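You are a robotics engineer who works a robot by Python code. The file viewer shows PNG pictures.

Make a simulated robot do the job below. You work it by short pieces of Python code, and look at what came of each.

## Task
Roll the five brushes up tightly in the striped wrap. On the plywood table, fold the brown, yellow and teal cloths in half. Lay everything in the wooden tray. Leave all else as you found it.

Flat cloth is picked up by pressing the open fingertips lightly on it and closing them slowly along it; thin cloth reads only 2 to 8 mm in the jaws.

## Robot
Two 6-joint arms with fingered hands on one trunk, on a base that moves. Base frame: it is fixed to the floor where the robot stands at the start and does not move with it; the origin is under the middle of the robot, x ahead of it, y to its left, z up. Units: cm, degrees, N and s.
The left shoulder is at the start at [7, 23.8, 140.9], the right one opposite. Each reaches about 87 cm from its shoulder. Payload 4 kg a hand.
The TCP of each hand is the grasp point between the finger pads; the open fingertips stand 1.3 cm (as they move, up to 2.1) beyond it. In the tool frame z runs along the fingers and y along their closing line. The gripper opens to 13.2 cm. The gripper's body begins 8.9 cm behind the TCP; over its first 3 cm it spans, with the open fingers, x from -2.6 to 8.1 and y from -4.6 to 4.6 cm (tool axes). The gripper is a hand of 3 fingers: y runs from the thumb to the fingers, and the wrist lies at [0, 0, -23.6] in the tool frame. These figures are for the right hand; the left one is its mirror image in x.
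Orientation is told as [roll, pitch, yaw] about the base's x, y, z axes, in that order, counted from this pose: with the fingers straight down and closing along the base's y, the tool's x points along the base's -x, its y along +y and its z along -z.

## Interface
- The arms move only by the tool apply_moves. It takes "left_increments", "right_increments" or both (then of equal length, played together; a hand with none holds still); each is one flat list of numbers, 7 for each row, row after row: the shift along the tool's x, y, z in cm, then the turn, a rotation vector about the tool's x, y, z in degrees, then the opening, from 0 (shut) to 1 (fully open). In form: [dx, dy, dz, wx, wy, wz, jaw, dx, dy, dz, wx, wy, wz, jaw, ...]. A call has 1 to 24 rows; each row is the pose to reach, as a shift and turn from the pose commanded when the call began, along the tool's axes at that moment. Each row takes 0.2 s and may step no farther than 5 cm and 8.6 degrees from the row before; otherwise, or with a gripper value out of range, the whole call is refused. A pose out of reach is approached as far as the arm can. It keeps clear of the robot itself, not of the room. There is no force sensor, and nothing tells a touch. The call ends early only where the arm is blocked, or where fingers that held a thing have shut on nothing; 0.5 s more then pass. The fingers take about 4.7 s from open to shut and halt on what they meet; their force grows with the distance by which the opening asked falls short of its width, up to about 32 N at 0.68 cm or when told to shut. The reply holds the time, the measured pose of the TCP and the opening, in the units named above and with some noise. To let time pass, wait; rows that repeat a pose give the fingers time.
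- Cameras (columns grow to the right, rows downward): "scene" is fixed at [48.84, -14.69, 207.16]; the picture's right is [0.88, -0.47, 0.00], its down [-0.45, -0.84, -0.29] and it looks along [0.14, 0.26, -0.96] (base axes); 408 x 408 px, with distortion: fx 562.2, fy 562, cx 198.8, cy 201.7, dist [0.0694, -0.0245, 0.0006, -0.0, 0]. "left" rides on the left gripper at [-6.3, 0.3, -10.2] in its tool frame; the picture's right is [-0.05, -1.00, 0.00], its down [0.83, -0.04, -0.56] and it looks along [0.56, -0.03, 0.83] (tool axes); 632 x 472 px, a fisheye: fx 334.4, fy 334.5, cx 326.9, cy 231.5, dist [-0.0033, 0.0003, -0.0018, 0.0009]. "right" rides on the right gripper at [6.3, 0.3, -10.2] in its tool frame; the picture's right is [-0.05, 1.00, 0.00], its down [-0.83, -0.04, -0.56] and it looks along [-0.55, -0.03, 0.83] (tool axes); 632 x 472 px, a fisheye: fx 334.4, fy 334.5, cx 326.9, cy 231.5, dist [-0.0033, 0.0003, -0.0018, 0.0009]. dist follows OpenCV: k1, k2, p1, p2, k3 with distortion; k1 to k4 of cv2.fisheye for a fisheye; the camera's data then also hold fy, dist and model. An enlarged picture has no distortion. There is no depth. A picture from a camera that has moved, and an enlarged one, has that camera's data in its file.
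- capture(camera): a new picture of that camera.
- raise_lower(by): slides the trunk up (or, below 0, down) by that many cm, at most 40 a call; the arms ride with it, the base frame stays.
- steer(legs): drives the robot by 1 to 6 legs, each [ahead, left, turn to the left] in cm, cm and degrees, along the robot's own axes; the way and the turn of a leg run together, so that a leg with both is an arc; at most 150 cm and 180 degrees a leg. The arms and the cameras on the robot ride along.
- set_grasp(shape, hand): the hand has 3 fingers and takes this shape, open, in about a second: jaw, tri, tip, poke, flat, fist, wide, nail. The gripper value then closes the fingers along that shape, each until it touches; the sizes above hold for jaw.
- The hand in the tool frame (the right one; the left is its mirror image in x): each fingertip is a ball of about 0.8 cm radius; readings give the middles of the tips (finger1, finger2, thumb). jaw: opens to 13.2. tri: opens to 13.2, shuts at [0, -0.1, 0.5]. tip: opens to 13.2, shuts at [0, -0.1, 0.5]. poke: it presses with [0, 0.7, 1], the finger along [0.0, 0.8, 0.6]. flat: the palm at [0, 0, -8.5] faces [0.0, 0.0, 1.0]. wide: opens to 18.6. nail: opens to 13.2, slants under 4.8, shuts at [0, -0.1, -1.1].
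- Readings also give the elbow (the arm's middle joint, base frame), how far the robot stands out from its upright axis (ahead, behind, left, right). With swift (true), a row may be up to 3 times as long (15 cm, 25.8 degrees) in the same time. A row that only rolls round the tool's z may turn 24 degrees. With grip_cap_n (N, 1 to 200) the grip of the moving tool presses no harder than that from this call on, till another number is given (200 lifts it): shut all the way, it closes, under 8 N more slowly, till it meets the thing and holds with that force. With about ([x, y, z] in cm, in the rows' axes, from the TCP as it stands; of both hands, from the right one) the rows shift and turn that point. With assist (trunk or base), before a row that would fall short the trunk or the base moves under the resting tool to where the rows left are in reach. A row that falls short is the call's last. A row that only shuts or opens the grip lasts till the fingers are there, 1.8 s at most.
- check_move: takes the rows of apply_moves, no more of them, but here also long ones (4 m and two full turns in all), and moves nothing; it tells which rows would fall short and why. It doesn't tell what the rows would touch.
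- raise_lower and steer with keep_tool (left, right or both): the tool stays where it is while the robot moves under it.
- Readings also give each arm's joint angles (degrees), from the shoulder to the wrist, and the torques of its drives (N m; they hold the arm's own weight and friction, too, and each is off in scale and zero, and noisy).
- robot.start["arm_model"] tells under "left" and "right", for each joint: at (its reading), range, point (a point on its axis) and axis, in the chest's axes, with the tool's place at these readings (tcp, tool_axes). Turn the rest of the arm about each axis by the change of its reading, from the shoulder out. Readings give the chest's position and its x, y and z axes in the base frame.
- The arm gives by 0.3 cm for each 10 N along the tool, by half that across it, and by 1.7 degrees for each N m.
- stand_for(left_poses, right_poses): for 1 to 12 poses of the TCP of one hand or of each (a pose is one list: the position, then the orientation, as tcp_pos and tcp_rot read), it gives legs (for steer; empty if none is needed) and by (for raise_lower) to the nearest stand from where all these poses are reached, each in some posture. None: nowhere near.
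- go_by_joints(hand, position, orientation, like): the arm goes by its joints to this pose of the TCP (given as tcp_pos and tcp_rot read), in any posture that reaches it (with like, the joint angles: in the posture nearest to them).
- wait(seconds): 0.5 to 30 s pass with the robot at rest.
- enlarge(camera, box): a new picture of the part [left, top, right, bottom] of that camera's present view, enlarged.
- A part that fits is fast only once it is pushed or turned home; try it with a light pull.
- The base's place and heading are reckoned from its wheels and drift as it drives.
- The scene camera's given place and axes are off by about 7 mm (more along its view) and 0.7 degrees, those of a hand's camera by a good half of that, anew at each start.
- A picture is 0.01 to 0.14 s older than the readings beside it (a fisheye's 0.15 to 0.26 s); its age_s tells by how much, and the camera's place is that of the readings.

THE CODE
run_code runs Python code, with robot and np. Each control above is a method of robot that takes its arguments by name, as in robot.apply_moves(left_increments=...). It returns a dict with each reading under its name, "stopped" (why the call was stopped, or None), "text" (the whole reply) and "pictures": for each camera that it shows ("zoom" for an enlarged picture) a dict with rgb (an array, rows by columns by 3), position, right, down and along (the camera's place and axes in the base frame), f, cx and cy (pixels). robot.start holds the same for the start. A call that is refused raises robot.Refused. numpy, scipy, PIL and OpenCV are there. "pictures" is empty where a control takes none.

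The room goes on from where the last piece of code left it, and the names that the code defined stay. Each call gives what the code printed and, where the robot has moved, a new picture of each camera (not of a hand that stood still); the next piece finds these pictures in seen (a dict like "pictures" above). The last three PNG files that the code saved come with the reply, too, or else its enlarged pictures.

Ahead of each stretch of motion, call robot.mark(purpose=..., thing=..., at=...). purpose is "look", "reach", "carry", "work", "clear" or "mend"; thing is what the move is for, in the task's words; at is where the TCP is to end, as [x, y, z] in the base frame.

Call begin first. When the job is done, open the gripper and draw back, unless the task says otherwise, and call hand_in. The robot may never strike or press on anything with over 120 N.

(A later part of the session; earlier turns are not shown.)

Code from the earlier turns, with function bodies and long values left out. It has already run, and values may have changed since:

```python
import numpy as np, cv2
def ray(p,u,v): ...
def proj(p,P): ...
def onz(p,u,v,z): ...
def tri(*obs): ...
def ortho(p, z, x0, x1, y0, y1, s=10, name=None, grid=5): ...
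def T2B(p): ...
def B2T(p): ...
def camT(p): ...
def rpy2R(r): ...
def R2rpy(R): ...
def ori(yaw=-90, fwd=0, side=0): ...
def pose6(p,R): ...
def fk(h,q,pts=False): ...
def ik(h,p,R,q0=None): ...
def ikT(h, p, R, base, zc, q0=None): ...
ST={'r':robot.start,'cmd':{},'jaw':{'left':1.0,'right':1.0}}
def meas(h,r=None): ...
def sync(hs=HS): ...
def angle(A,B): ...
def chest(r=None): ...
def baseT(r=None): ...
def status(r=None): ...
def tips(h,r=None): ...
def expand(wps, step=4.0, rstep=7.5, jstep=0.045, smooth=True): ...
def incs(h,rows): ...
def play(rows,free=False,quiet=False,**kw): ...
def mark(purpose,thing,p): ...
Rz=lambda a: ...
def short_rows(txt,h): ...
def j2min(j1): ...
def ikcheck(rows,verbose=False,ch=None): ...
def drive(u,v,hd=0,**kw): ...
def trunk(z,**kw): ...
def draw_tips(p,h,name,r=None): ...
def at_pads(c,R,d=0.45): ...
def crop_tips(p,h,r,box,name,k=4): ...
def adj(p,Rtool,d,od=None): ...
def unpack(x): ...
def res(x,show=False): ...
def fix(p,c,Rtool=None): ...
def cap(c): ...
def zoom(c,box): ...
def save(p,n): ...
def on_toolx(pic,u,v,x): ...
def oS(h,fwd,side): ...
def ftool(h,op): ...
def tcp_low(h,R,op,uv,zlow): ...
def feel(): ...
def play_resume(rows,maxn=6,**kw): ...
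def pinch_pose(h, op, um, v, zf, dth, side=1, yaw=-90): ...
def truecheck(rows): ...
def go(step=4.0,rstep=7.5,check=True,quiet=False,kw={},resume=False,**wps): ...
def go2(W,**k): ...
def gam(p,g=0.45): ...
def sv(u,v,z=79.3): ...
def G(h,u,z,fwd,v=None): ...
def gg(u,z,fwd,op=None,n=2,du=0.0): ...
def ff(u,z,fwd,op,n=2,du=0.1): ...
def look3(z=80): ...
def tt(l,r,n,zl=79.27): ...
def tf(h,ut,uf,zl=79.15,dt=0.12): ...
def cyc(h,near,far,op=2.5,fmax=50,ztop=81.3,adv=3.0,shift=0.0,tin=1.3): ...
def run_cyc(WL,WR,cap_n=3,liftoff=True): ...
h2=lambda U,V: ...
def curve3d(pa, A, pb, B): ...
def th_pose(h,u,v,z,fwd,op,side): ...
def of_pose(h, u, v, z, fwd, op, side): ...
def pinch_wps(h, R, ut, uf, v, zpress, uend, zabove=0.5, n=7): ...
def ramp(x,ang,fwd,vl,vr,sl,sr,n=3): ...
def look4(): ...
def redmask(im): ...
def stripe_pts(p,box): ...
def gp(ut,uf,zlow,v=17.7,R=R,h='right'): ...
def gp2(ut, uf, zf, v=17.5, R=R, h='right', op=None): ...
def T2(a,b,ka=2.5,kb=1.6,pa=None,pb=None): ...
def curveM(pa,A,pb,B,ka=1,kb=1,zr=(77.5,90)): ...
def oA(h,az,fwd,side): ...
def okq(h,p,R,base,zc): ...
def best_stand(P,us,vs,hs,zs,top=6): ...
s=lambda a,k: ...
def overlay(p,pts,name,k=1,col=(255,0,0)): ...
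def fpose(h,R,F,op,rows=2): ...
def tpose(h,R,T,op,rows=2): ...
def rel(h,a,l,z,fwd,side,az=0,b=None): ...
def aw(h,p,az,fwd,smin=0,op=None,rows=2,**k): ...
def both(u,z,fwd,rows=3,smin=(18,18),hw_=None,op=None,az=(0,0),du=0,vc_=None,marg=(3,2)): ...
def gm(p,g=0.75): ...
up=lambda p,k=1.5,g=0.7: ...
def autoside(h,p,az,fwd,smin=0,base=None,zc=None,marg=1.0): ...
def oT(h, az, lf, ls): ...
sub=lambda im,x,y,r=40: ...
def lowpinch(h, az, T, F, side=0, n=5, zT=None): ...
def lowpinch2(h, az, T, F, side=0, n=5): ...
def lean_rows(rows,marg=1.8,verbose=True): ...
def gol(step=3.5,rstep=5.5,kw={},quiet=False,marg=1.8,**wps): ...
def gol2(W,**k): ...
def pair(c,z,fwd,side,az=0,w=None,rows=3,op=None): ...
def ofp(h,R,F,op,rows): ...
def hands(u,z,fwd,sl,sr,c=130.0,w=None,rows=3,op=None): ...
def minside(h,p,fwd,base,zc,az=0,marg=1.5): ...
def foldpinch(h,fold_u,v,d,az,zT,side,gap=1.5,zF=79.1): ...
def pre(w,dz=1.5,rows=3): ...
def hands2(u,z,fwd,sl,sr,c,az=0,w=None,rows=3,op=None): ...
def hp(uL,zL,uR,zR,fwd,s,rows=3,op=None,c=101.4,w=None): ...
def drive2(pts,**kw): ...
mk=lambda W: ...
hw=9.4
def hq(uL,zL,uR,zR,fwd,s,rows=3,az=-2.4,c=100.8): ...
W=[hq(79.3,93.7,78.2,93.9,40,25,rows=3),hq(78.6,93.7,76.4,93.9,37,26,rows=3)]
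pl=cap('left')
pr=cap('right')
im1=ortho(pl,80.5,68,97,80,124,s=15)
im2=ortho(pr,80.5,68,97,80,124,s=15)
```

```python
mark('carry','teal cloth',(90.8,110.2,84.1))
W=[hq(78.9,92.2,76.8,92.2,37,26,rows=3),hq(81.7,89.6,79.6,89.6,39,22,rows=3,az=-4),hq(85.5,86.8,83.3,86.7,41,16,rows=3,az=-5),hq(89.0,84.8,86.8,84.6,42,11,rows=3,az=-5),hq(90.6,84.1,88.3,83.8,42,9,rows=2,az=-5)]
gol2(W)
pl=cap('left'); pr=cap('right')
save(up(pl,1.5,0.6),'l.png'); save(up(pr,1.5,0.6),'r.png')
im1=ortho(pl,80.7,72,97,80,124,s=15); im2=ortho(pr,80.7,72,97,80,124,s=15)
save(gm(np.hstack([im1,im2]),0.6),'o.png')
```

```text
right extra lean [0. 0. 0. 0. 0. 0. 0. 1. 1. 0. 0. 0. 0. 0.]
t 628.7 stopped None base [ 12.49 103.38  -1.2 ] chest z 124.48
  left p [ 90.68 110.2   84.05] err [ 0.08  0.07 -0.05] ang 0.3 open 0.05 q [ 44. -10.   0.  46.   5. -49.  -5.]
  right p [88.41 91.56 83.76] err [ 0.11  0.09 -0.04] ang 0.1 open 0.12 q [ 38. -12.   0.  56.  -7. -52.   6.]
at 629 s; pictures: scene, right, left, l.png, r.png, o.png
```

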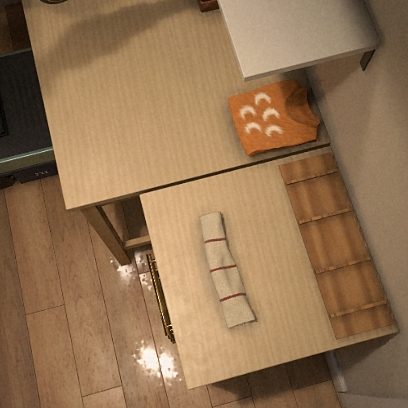

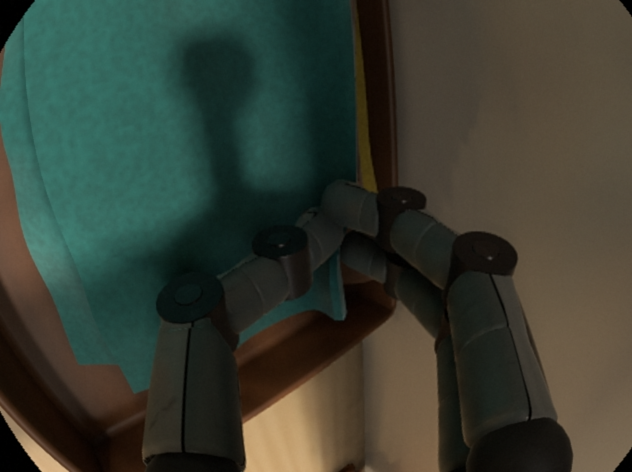

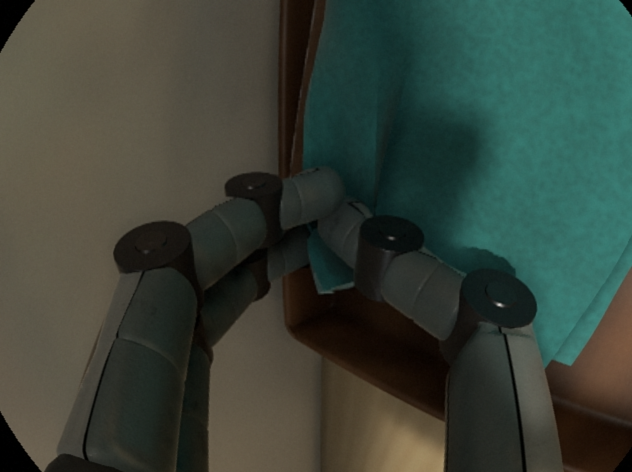

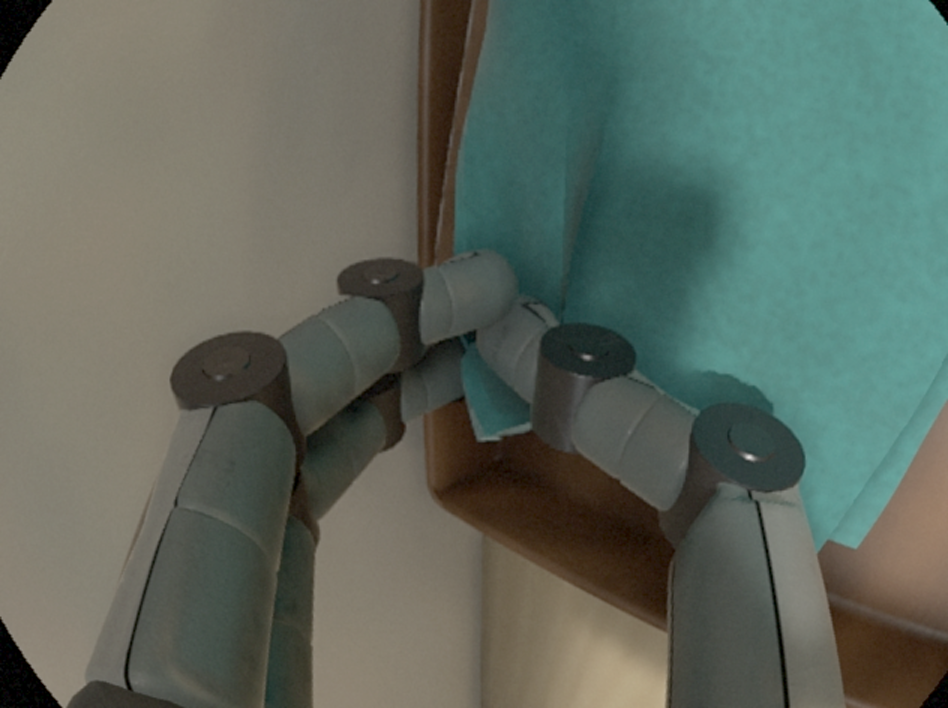

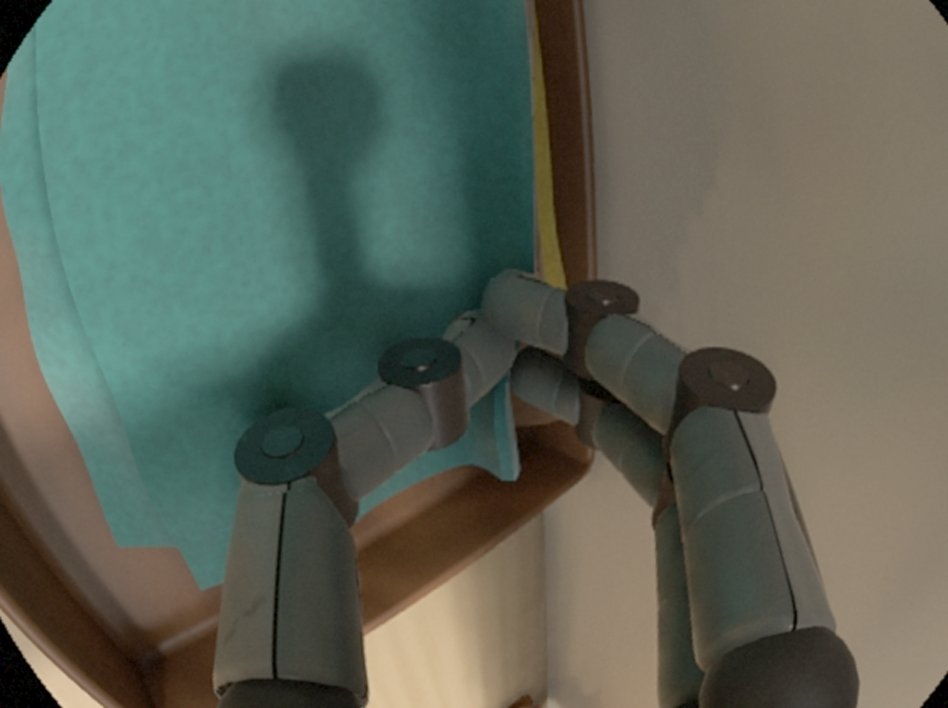

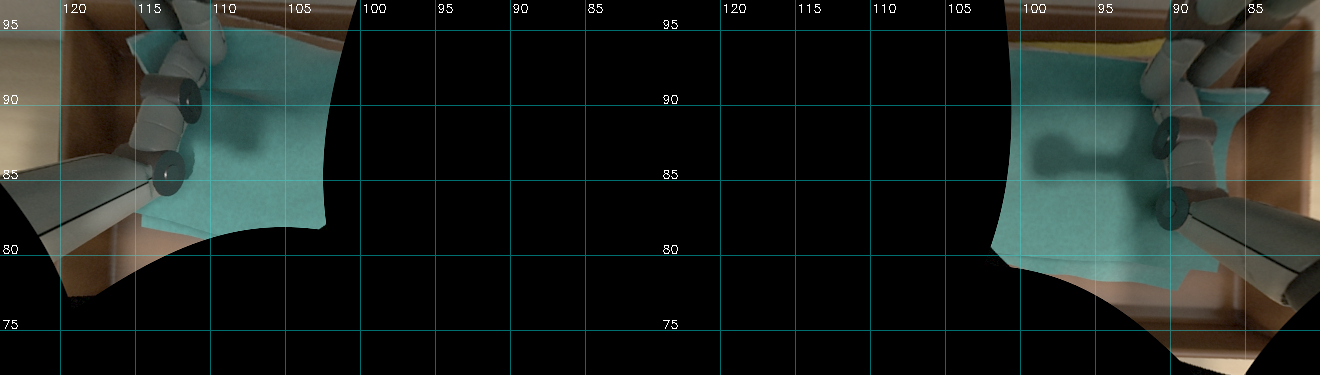

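```python
RLc=ST['cmd']['left'][1]; RRc=ST['cmd']['right'][1]
tl=tips('left')[2]; tr=tips('right')[2]; print(tl,tr)
WL=[tpose('left',RLc,tl+[-0.9,0,-0.1],2.0,4),tpose('left',RLc,tl+[-2.5,0,1.8],2.6,2)]
WR=[tpose('right',RRc,tr+[-0.9,0,-0.1],2.0,4),tpose('right',RRc,tr+[-2.5,0,1.8],2.6,2)]
hw=9.5
W=[hands2(83.5,89,39,18,19,101,-2.4,rows=2,op=3.2),hands2(76.5,91.5,32,23,24,101,-1.5,rows=3,op=4.5),hands2(70,92,26,26,27,101.5,-1.2,rows=3,op=6)]
mark('clear','teal cloth',W[-1][0][0])
gol(left=WL+[w[0] for w in W],right=WR+[w[1] for w in W])
pl=cap('left'); pr=cap('right')
save(up(pl,1.5,0.6),'l.png'); save(up(pr,1.5,0.6),'r.png')
im1=ortho(pl,80.7,70,99,80,124,s=15); im2=ortho(pr,80.7,70,99,80,124,s=15)
save(gm(np.hstack([im1,im2]),0.6),'o.png')
```

```text
[ 90.34 110.19  83.51] [88.07 91.64 83.23]
left extra lean [0. 0. 0. 0. 0. 0. 0. 0. 0. 0. 2. 3. 4. 4. 3.]
right extra lean [0. 0. 0. 0. 0. 1. 0. 0. 0. 0. 0. 0. 0. 0. 0.]
t 632.3 stopped None base [ 12.49 103.38  -1.2 ] chest z 124.48
  left p [ 70.27 111.17  91.95] err [ 0.07  0.17 -0.05] ang 0.3 open 5.88 q [ 19.  -7.   0. 105.  22. -97.   3.]
  right p [69.86 92.05 91.93] err [ 0.06  0.04 -0.07] ang 0.4 open 5.93 q [ 20.  -7.   0. 105.  20. -98.   2.]
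at 632 s; pictures: scene, right, left, l.png, r.png, o.png
```

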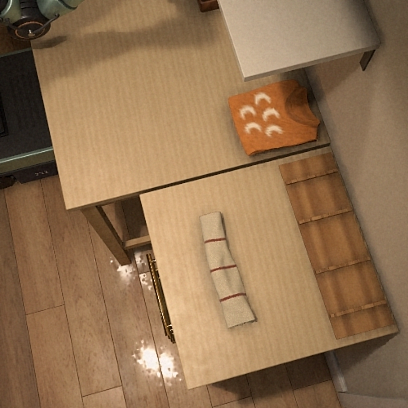

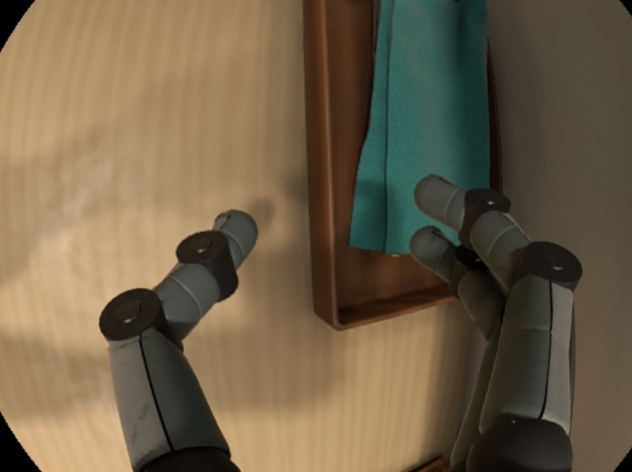

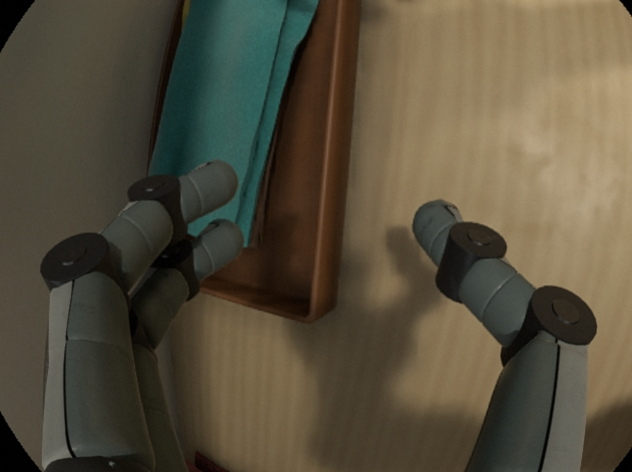

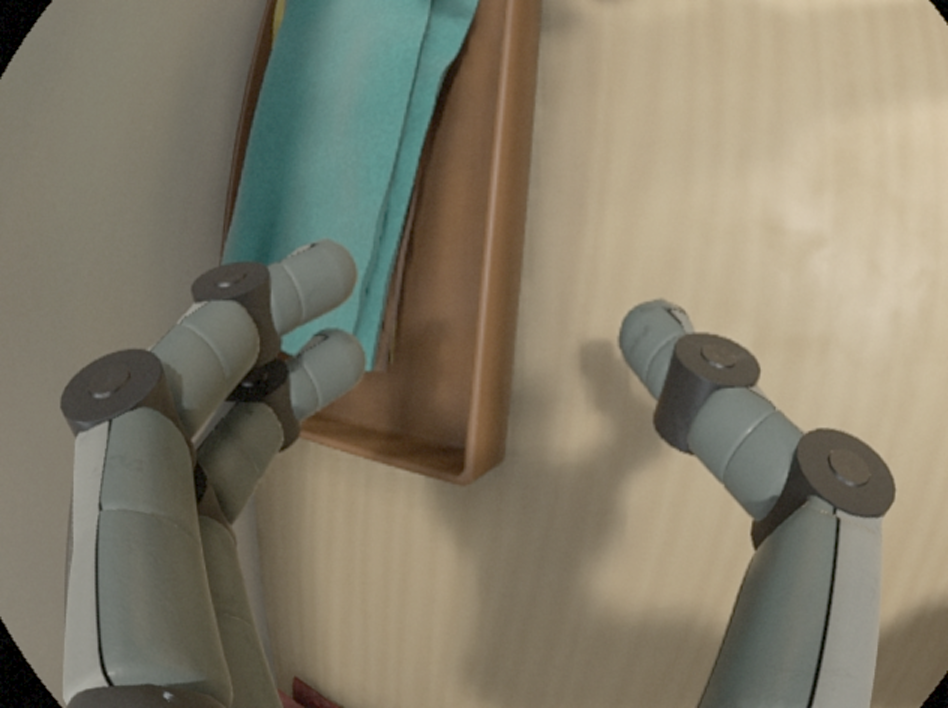

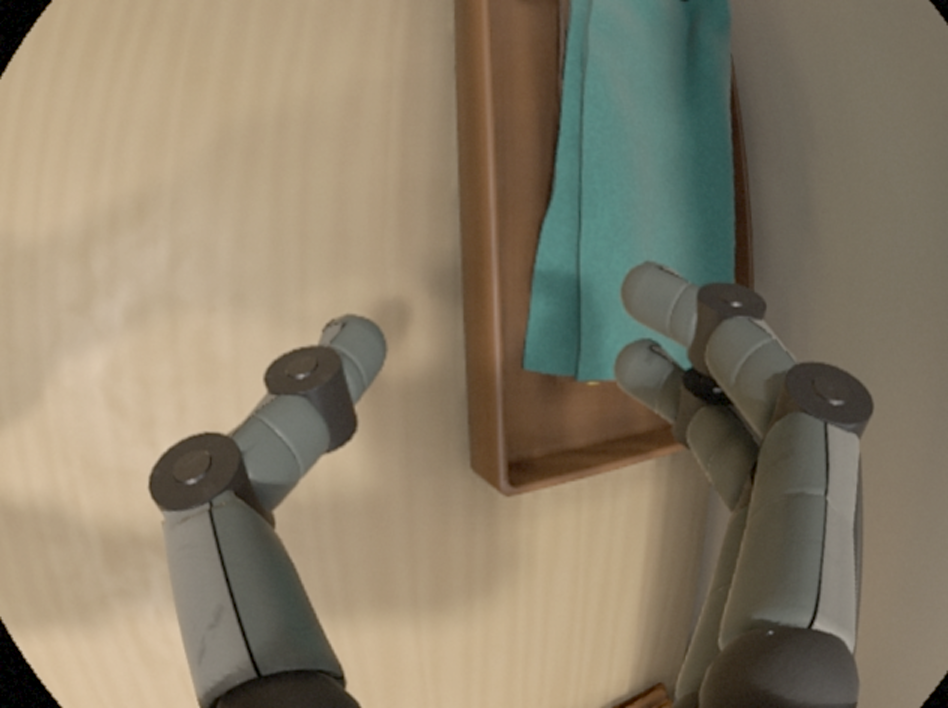

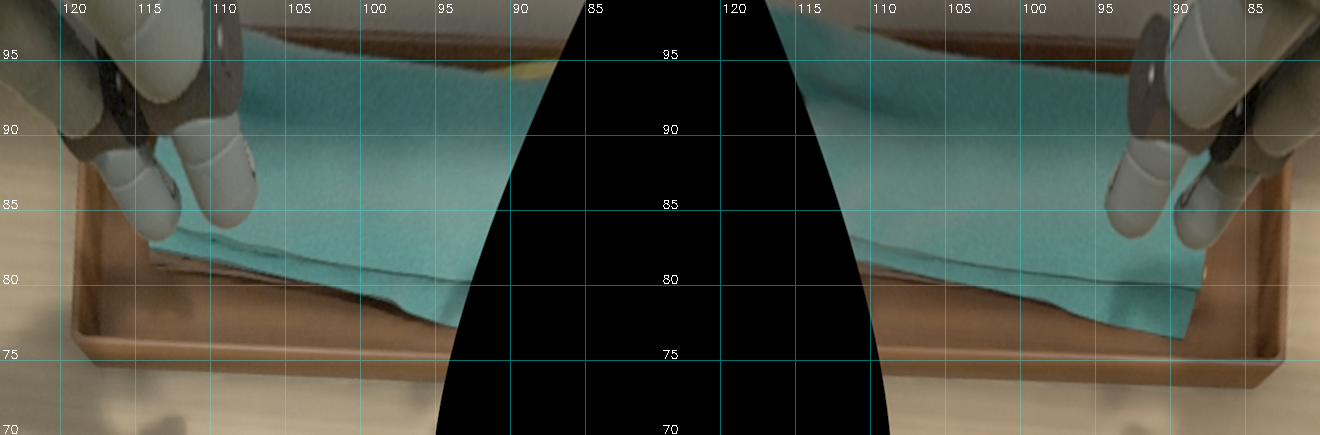

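```python
z1=zoom('right',(325,150,445,290)); z2=zoom('left',(130,130,290,270)); z3=zoom('right',(360,0,520,120))
save(up(z1,1.5,0.5),'z1.png'); save(up(z2,1.5,0.5),'z2.png'); save(up(z3,1.5,0.5),'z3.png')
print(pl['position'],pr['position'])
```

```text
[ 65.72 110.61 101.78] [ 64.48  93.6  103.11]
at 632 s; pictures: z1.png, z2.png, z3.png
```

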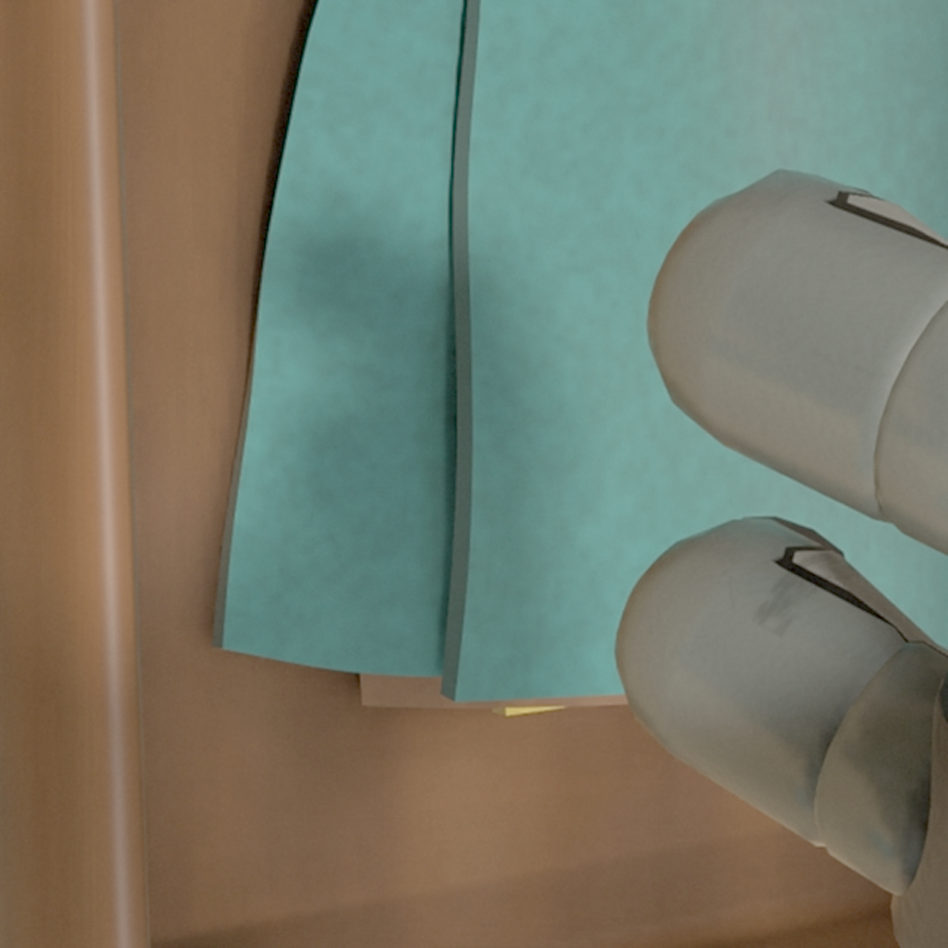

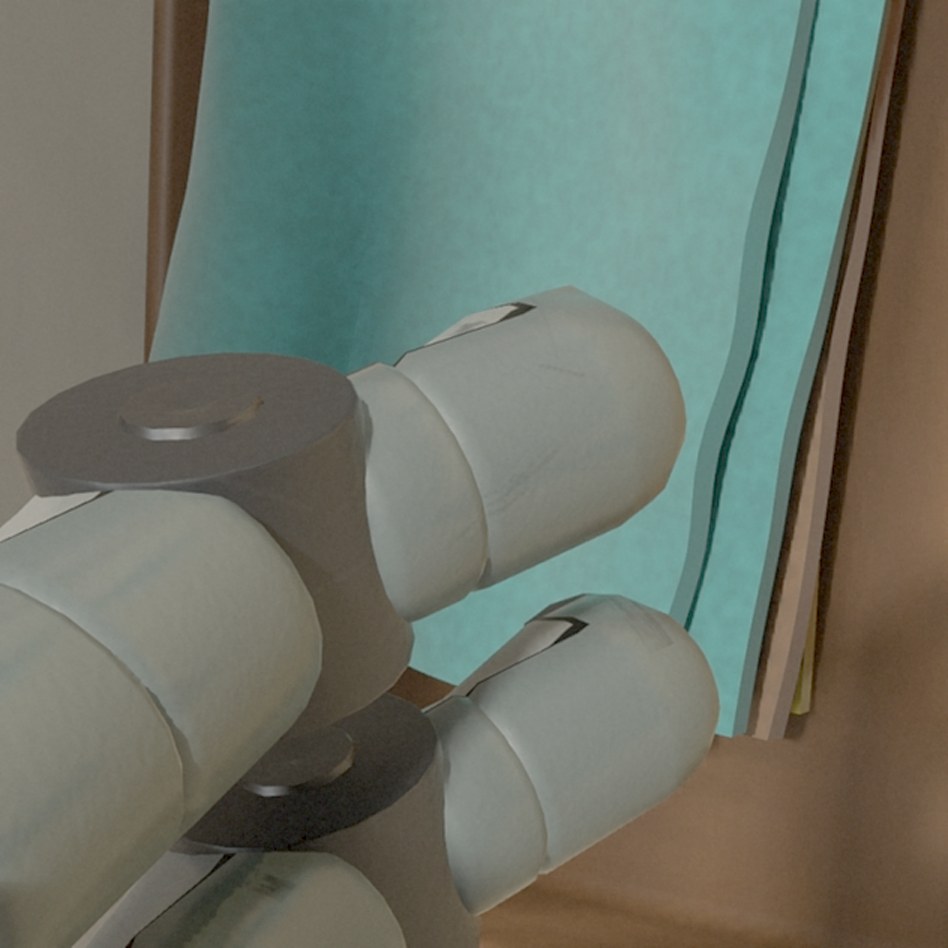

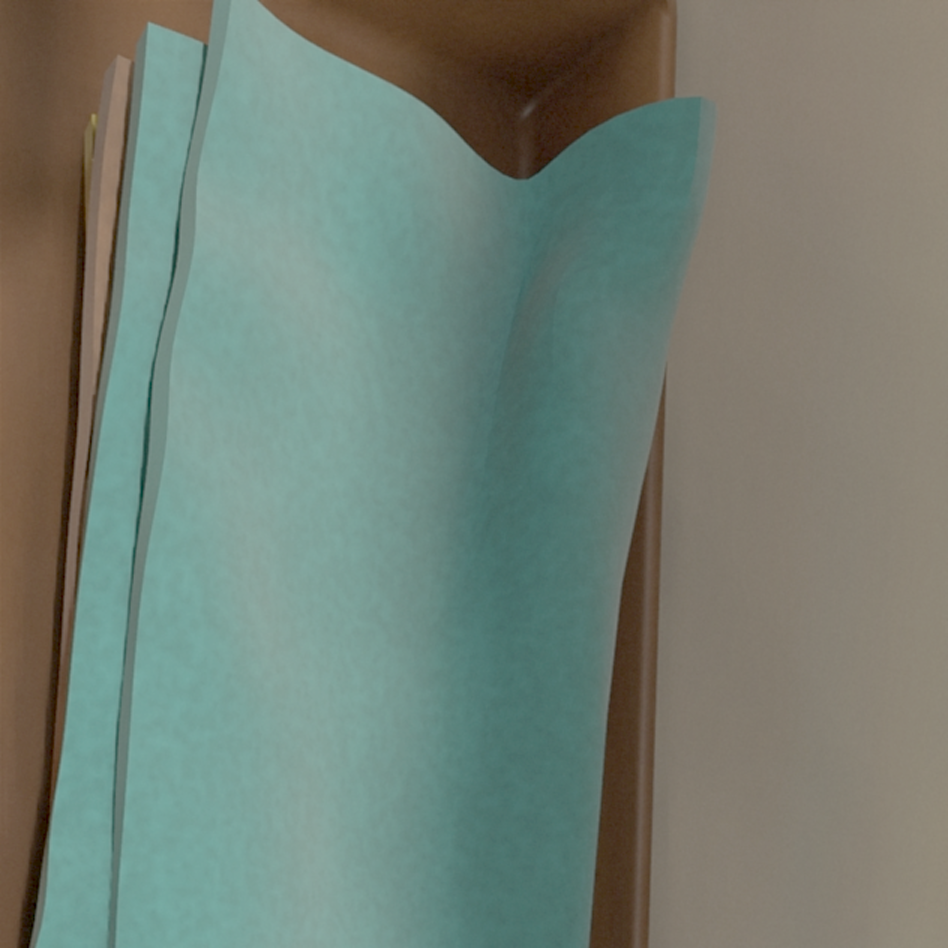

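```python
for nm,a,b_ in (('teal bottom L',(735,735),(148,24)),('brown bottom L',(768,739),(118,57)),('yellow L',(803,712),(93,116))):
    print(nm,T2(a,b_,1.5,1.5,z2,z3))
for nm,px in (('bottom corner',(222,648)),('top corner',(455,700)),('top edge',(470,300)),('bottom edge',(262,300)),('brown corner',(362,705)),('yellow corner',(505,714))):
    a=s(px,1.5); print(nm,[onz(z1,a[0],a[1],z).round(1) for z in (79.1,79.7,80.3,80.9)])
for nm,px in (('topL corner',(228,0)),('far corner',(705,100)),('valley',(522,178)),('rim',(668,10))):
    a=s(px,1.5); print(nm,[onz(z3,a[0],a[1],z).round(1) for z in (81,82,83,84)])
for nm,px in (('topL edge',(690,600)),('topL edge2',(775,200)),('botL edge',(765,600))):
    a=s(px,1.5); print(nm,[onz(z2,a[0],a[1],z).round(1) for z in (80.5,81,81.5)])
```

```text
teal bottom L (array([ 81.87, 113.96,  81.48]), [0.01, 0.01])
brown bottom L (array([ 81.93, 114.12,  80.53]), [0.02, 0.02])
yellow L (array([ 81.96, 113.75,  79.61]), [0.01, 0.01])
bottom corner [array([77.4, 88.7, 79.1]), array([77.1, 88.9, 79.7]), array([76.7, 89. , 80.3]), array([76.4, 89.1, 80.9])]
top corner [array([80.9, 87.5, 79.1]), array([80.5, 87.7, 79.7]), array([80.1, 87.8, 80.3]), array([79.7, 88. , 80.9])]
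top edge [array([81.5, 93. , 79.1]), array([81.1, 93. , 79.7]), array([80.6, 93. , 80.3]), array([80.2, 93. , 80.9])]
bottom edge [array([78.3, 93.2, 79.1]), array([77.9, 93.2, 79.7]), array([77.6, 93.2, 80.3]), array([77.2, 93.2, 80.9])]
brown corner [array([79.4, 87.7, 79.1]), array([79.1, 87.8, 79.7]), array([78.7, 88. , 80.3]), array([78.3, 88.1, 80.9])]
yellow corner [array([81.8, 87.2, 79.1]), array([81.3, 87.4, 79.7]), array([80.9, 87.5, 80.3]), array([80.5, 87.7, 80.9])]
topL corner [array([ 84.2, 115.3,  81. ]), array([ 83.3, 114.3,  82. ]), array([ 82.4, 113.4,  83. ]), array([ 81.5, 112.4,  84. ])]
far corner [array([ 98.2, 117. ,  81. ]), array([ 96.7, 116. ,  82. ]), array([ 95.1, 114.9,  83. ]), array([ 93.6, 113.9,  84. ])]
valley [array([ 92.1, 114. ,  81. ]), array([ 90.9, 113.1,  82. ]), array([ 89.6, 112.2,  83. ]), array([ 88.4, 111.3,  84. ])]
rim [array([ 96.9, 118.5,  81. ]), array([ 95.4, 117.4,  82. ]), array([ 93.9, 116.3,  83. ]), array([ 92.5, 115.2,  84. ])]
topL edge [array([ 83.6, 112. ,  80.5]), array([ 83.2, 111.9,  81. ]), array([ 82.8, 111.9,  81.5])]
topL edge2 [array([ 82.1, 105.5,  80.5]), array([ 81.8, 105.6,  81. ]), array([ 81.4, 105.8,  81.5])]
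botL edge [array([ 82.1, 111.9,  80.5]), array([ 81.7, 111.8,  81. ]), array([ 81.3, 111.8,  81.5])]
at 632 s; pictures: none, as the robot has not moved
```

```python
b=tuple(baseT()); zc=ST['r']['chest position'][2]
for h,p in (('left',(83.3,111.3,82.3)),('left',(84.8,111.3,82.5)),('right',(81,90.8,81.8)),('right',(82.6,90.8,82.2))):
    for f in (8,12,16,20):
        print(h,p,f,[(sd,round(float(okq(h,np.array(p),oA(h,-5,f,sd),b,zc)[0]),1)) for sd in (0,5,10,15)])
p,R=meas('right')
for nm,px,x in (('t1',(303,372),0.95),('t2',(193,465),1.05),('f1',(733,300),2.1),('f2',(828,385),2.2)):
    a=s(px,1.5); o,d=ray(pr,a[0],a[1]); ot=R.T@(o-p); dt=R.T@d; t=(x-ot[0])/dt[0]; print(nm,(ot+t*dt).round(2))
print(ST['r']['right_fingertips'])
```

```text
left (83.3, 111.3, 82.3) 8 [(0, -50.7), (5, -50.5), (10, -50.4), (15, -50.5)]
left (83.3, 111.3, 82.3) 12 [(0, 6.7), (5, 8.2), (10, 10.0), (15, 11.9)]
left (83.3, 111.3, 82.3) 16 [(0, 4.5), (5, 6.3), (10, 8.2), (15, 10.3)]
left (83.3, 111.3, 82.3) 20 [(0, 2.9), (5, 4.8), (10, 6.9), (15, 9.1)]
left (84.8, 111.3, 82.5) 8 [(0, -51.8), (5, -51.6), (10, -51.5), (15, -51.6)]
left (84.8, 111.3, 82.5) 12 [(0, -50.6), (5, -50.4), (10, -50.4), (15, -50.4)]
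left (84.8, 111.3, 82.5) 16 [(0, 6.6), (5, 8.2), (10, 10.0), (15, 12.0)]
left (84.8, 111.3, 82.5) 20 [(0, 4.6), (5, 6.4), (10, 8.4), (15, 10.5)]
right (81, 90.8, 81.8) 8 [(0, 7.0), (5, 8.3), (10, 9.9), (15, 11.6)]
right (81, 90.8, 81.8) 12 [(0, 4.8), (5, 6.4), (10, 8.2), (15, 10.1)]
right (81, 90.8, 81.8) 16 [(0, 3.1), (5, 4.8), (10, 6.7), (15, 8.8)]
right (81, 90.8, 81.8) 20 [(0, 1.4), (5, 3.2), (10, 5.2), (15, 7.4)]
right (82.6, 90.8, 82.2) 8 [(0, -50.4), (5, 6.5), (10, 11.9), (15, 13.4)]
right (82.6, 90.8, 82.2) 12 [(0, 6.8), (5, 8.1), (10, 9.7), (15, 11.5)]
right (82.6, 90.8, 82.2) 16 [(0, 4.7), (5, 6.3), (10, 8.1), (15, 10.0)]
right (82.6, 90.8, 82.2) 20 [(0, 3.0), (5, 4.7), (10, 6.7), (15, 8.7)]
t1 [ 0.95 -4.27 -2.13]
t2 [ 1.05 -5.64 -5.08]
f1 [ 2.1   4.94 -1.89]
f2 [ 2.2   5.44 -5.  ]
[[1.2, 3.79, 0.51], [-1.14, 3.74, 0.44], [0.04, -3.87, 0.37]]
at 632 s; pictures: none, as the robot has not moved
```

```python
zA1,zA2,zA3=z1,z2,z3
RLe=oA('left',-7,15,2); RRe=oA('right',-5,13,2)
wl=tpose('left',RLe,(80.5,111.3,83.6),3.3,3); wr=tpose('right',RRe,(78.3,90.8,83.2),3.3,3)
mid=hands2(77,89,22,14,14,101.2,-4,rows=3,op=4.2)
mark('mend','teal cloth',wr[0]-[0,0,2.3])
gol(left=[mid[0],wl],right=[mid[1],wr])
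print(tips('left').round(2)); print(tips('right').round(2))
pl=cap('left'); pr=cap('right')
z1=zoom('right',(240,160,400,340)); z2=zoom('left',(250,140,410,330))
save(up(z1,1.5,0.5),'z1.png'); save(up(z2,1.5,0.5),'z2.png')
```

```text
left extra lean [3. 4. 3. 2. 0. 0.]
right extra lean [1. 2. 3. 2. 0. 0.]
t 634.0 stopped None base [ 12.49 103.38  -1.2 ] chest z 124.48
  left p [ 82.9  111.15  84.69] err [0.04 0.12 0.06] ang 0.3 open 3.31 q [ 50. -13.   0.  47.  -7. -82.   4.]
  right p [80.75 90.64 84.16] err [0.06 0.07 0.01] ang 0.2 open 3.36 q [ 46. -13.   0.  52. -10. -86.  12.]
[[ 85.2  109.63  84.88]
 [ 85.49 111.98  84.75]
 [ 80.73 111.42  83.77]]
[[83.33 91.65 84.32]
 [83.2  89.26 84.22]
 [78.46 90.87 83.17]]
at 634 s; pictures: scene, right, left, z1.png, z2.png
```

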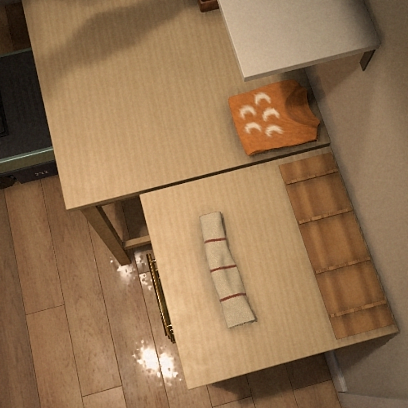

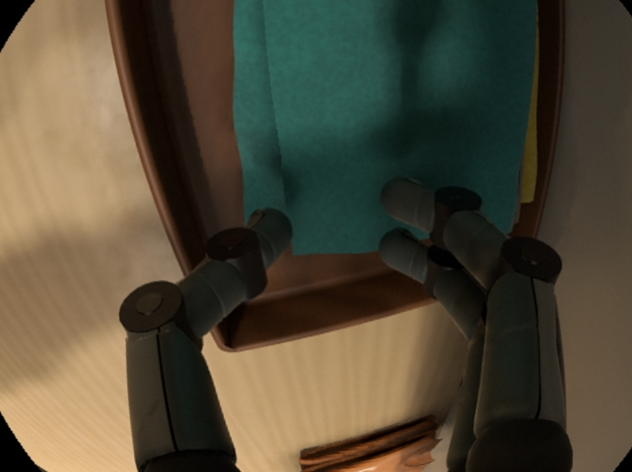

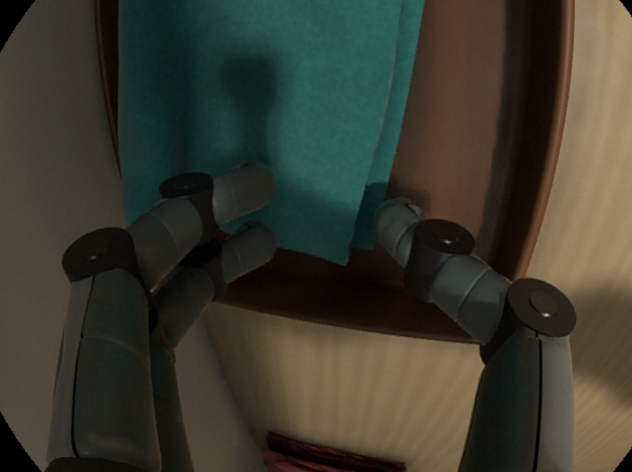

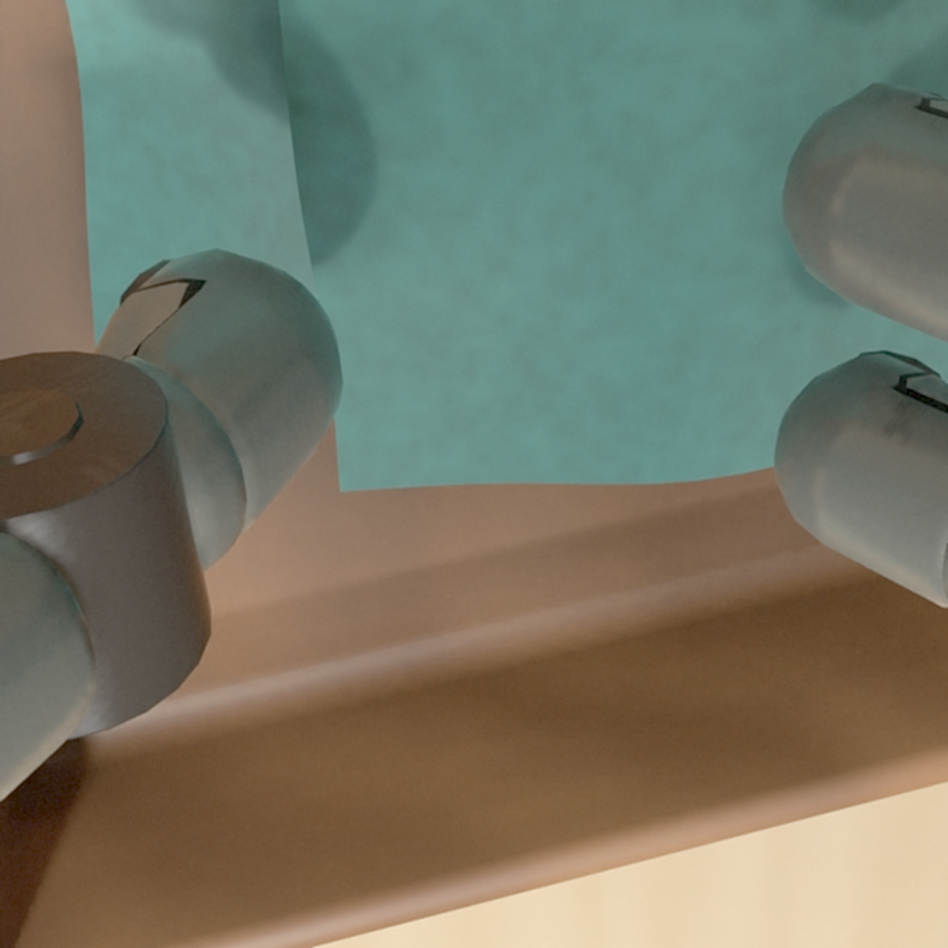

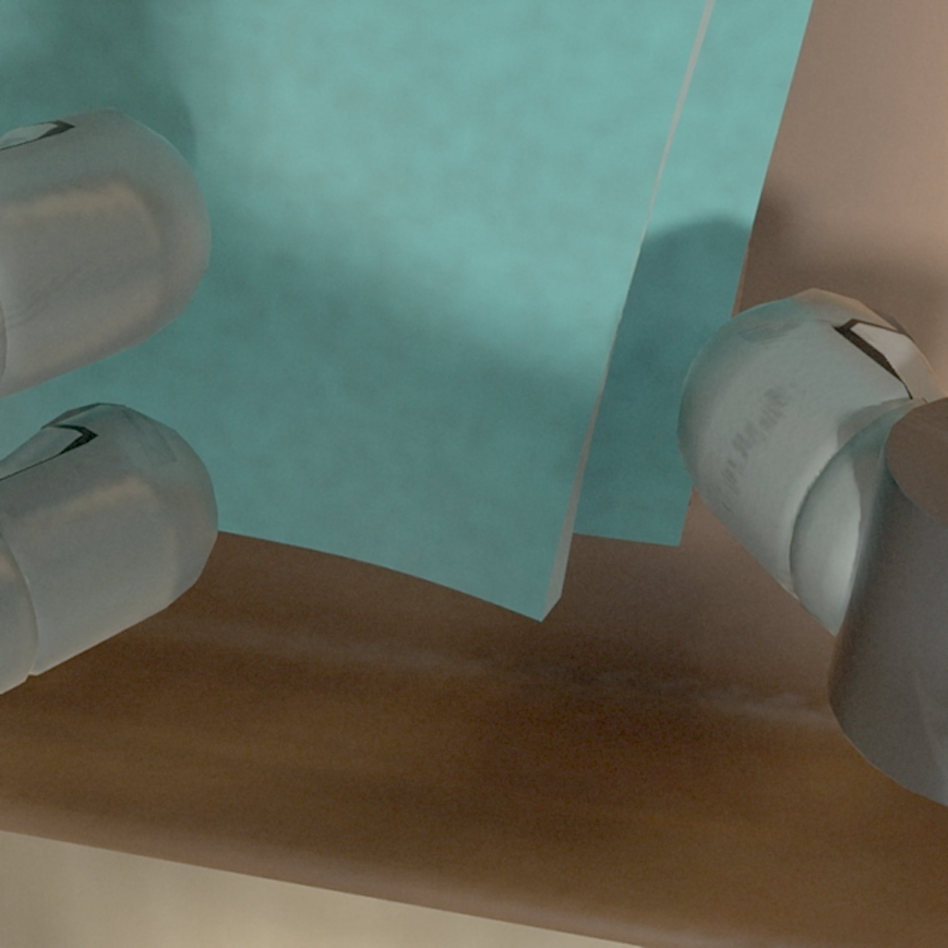

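```python
print('top R',T2((455,700),(341,491),1.5,1.5,zA1,z1))
print('top L',T2((228,0),(543,621),1.5,1.5,zA3,z2))
print('bot L',T2((735,735),(680,545),1.5,1.5,zA2,z2))
print('bottom edge R',curveM(zA1,[(222,648),(240,480),(262,300),(300,80)],z1,[(96,345),(88,200),(78,60),(68,0)],1.5,1.5))
print('top edge R',curveM(zA1,[(455,700),(468,500),(470,300),(470,150),(480,0)],z1,[(341,491),(312,262),(295,150),(282,0)],1.5,1.5))
print(pr['position'])
```

```text
top R (array([79.08, 88.24, 81.74]), [0.05, 0.05])
top L (array([ 83.02, 114.26,  82.32]), [0.17, 0.17])
bot L (array([ 81.83, 113.97,  81.56]), [0.03, 0.03])
bottom edge R [[ 77.17  88.82  79.48  22.06]
 [ 77.46  90.96  79.7    0.56]
 [ 77.7   93.19  80.11  30.36]
 [ 77.4   95.67  81.78 236.74]]
top edge R [[ 79.11  88.21  81.76   6.91]
 [ 79.27  90.66  82.01   0.42]
 [ 79.52  93.03  81.88   0.31]
 [ 78.96  94.74  82.81 145.67]
 [ 78.66  96.29  83.54 317.1 ]]
[78.98 97.31 94.56]
at 634 s; pictures: none, as the robot has not moved
```

```python
RLe=oA('left',-7,16,2); RRe=oA('right',-5,10,2); RRe2=oA('right',-5,11,3)
FL=np.array([85.3,110.8,82.7]); FRt=np.array([82.9,90.45,82.55])
WL=[fpose('left',RLe,FL,3.3,3),fpose('left',RLe,FL,2.2,2),fpose('left',RLe,FL,1.1,2),fpose('left',RLe,FL,0.0,3)]
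WR=[fpose('right',RRe,FRt,3.1,3),fpose('right',RRe,FRt+[0,0,0.05],2.1,2),fpose('right',RRe2,FRt+[0,0,0.1],1.1,2),fpose('right',RRe2,FRt+[0,0,0.15],0.0,3)]
for h,W in (('left',WL),('right',WR)):
    for w in W: print(h,(w[0]+ftool(h,max(w[2],.2))@w[1].T)[2].round(2),okq(h,w[0],w[1],tuple(baseT()),124.5)[0].round(1))
go(left=WL[:1],right=WR[:1],kw=dict(grip_cap_n=9))
pl=cap('left'); pr=cap('right')
z1=zoom('right',(240,150,420,330)); z2=zoom('left',(230,140,410,320))
save(up(z1,1.4,0.5),'z1.png'); save(up(z2,1.4,0.5),'z2.png')
print(tips('left').round(2)); print(tips('right').round(2))
```

```text
left [ 80.48 111.4   81.46] 4.7
left [ 81.53 111.27  81.77] 5.2
left [ 82.58 111.14  82.07] 5.8
left [ 83.44 111.03  82.32] 6.3
right [78.15 90.86 81.86] 5.8
right [79.14 90.77 82.09] 6.4
right [80.12 90.69 82.26] 6.8
right [81.   90.61 82.48] 7.3
t 635.5 stopped None base [ 12.49 103.38  -1.2 ] chest z 124.48
  left p [ 82.9  111.24  82.48] err [ 0.08  0.12 -0.05] ang 0.2 open 3.34 q [ 48. -13.   0.  45.  -8. -78.   3.]
  right p [80.62 90.7  82.62] err [ 0.12  0.05 -0.04] ang 0.1 open 3.17 q [ 50. -12.   0.  44.  -8. -84.  12.]
[[ 85.2  109.72  82.71]
 [ 85.59 112.19  82.64]
 [ 80.45 111.48  81.34]]
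[[83.09 91.65 82.55]
 [82.84 89.38 82.42]
 [78.37 90.94 81.79]]
at 636 s; pictures: scene, right, left, z1.png, z2.png
```

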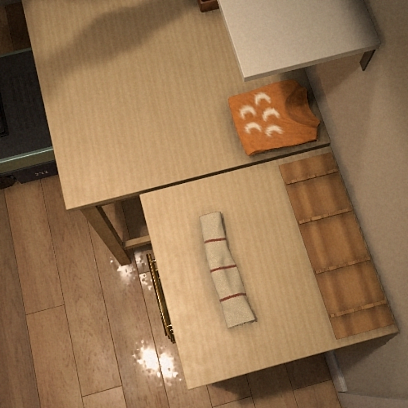

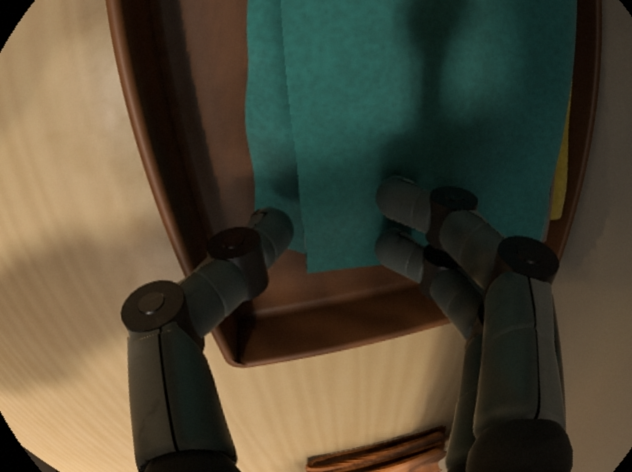

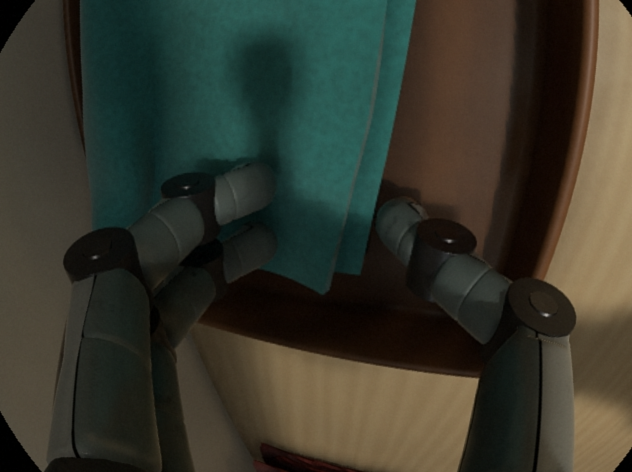

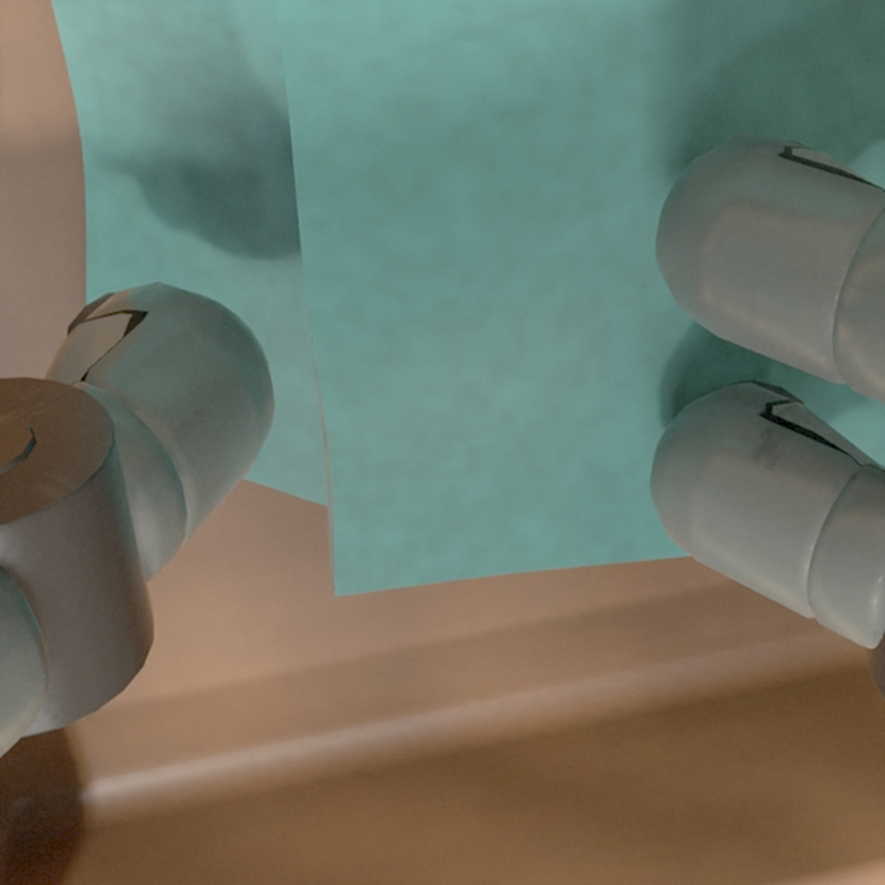

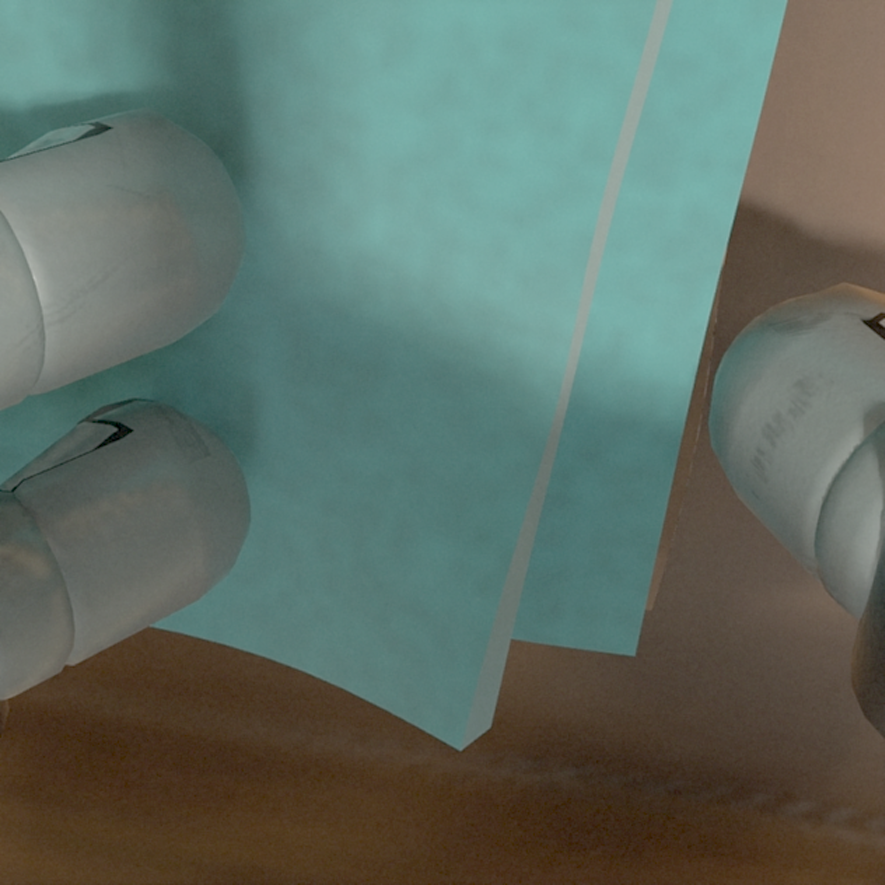

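```python
RRe2=oA('right',-5,14.5,3)
WR2=[fpose('right',RRe2,FRt+[0,0,-0.05],2.1,2),fpose('right',RRe2,FRt+[0,0,0.0],1.1,2),fpose('right',RRe2,FRt+[0,0,0.1],0.0,3)]
WL2=[fpose('left',oA('left',-7,19,2),FL+[0,0,-0.05],2.2,2),fpose('left',oA('left',-7,20,2),FL,1.1,2),fpose('left',oA('left',-7,20,2),FL,0.0,3)]
for h,W in (('left',WL2),('right',WR2)):
    for w in W: print(h,(w[0]+ftool(h,max(w[2],.2))@w[1].T)[2].round(2))
go(left=WL2,right=WR2,kw=dict(grip_cap_n=9))
pl=cap('left'); pr=cap('right')
z1=zoom('right',(240,130,420,330)); z2=zoom('left',(230,130,410,330))
save(up(z1,1.4,0.5),'z1.png'); save(up(z2,1.4,0.5),'z2.png')
print(tips('left').round(2)); print(tips('right').round(2))
```

```text
left [ 81.58 111.26  81.52]
left [ 82.63 111.13  81.88]
left [ 83.47 111.03  82.19]
right [79.19 90.77 81.69]
right [80.15 90.68 81.99]
right [81.02 90.61 82.32]
t 637.4 stopped None base [ 12.49 103.38  -1.2 ] chest z 124.48
  left p [ 84.37 111.02  82.89] err [0.09 0.08 0.  ] ang 0.4 open 1.15 q [ 48. -13.   0.  45.  -8. -74.   3.]
  right p [82.03 90.64 82.94] err [0.13 0.13 0.  ] ang 0.2 open 0.53 q [ 48. -12.   0.  47.  -8. -81.  12.]
[[ 85.56 109.69  83.  ]
 [ 85.65 112.05  82.88]
 [ 83.54 111.15  82.3 ]]
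[[83.25 91.75 82.84]
 [82.91 89.37 82.55]
 [81.15 90.74 82.41]]
at 637 s; pictures: scene, right, left, z1.png, z2.png
```

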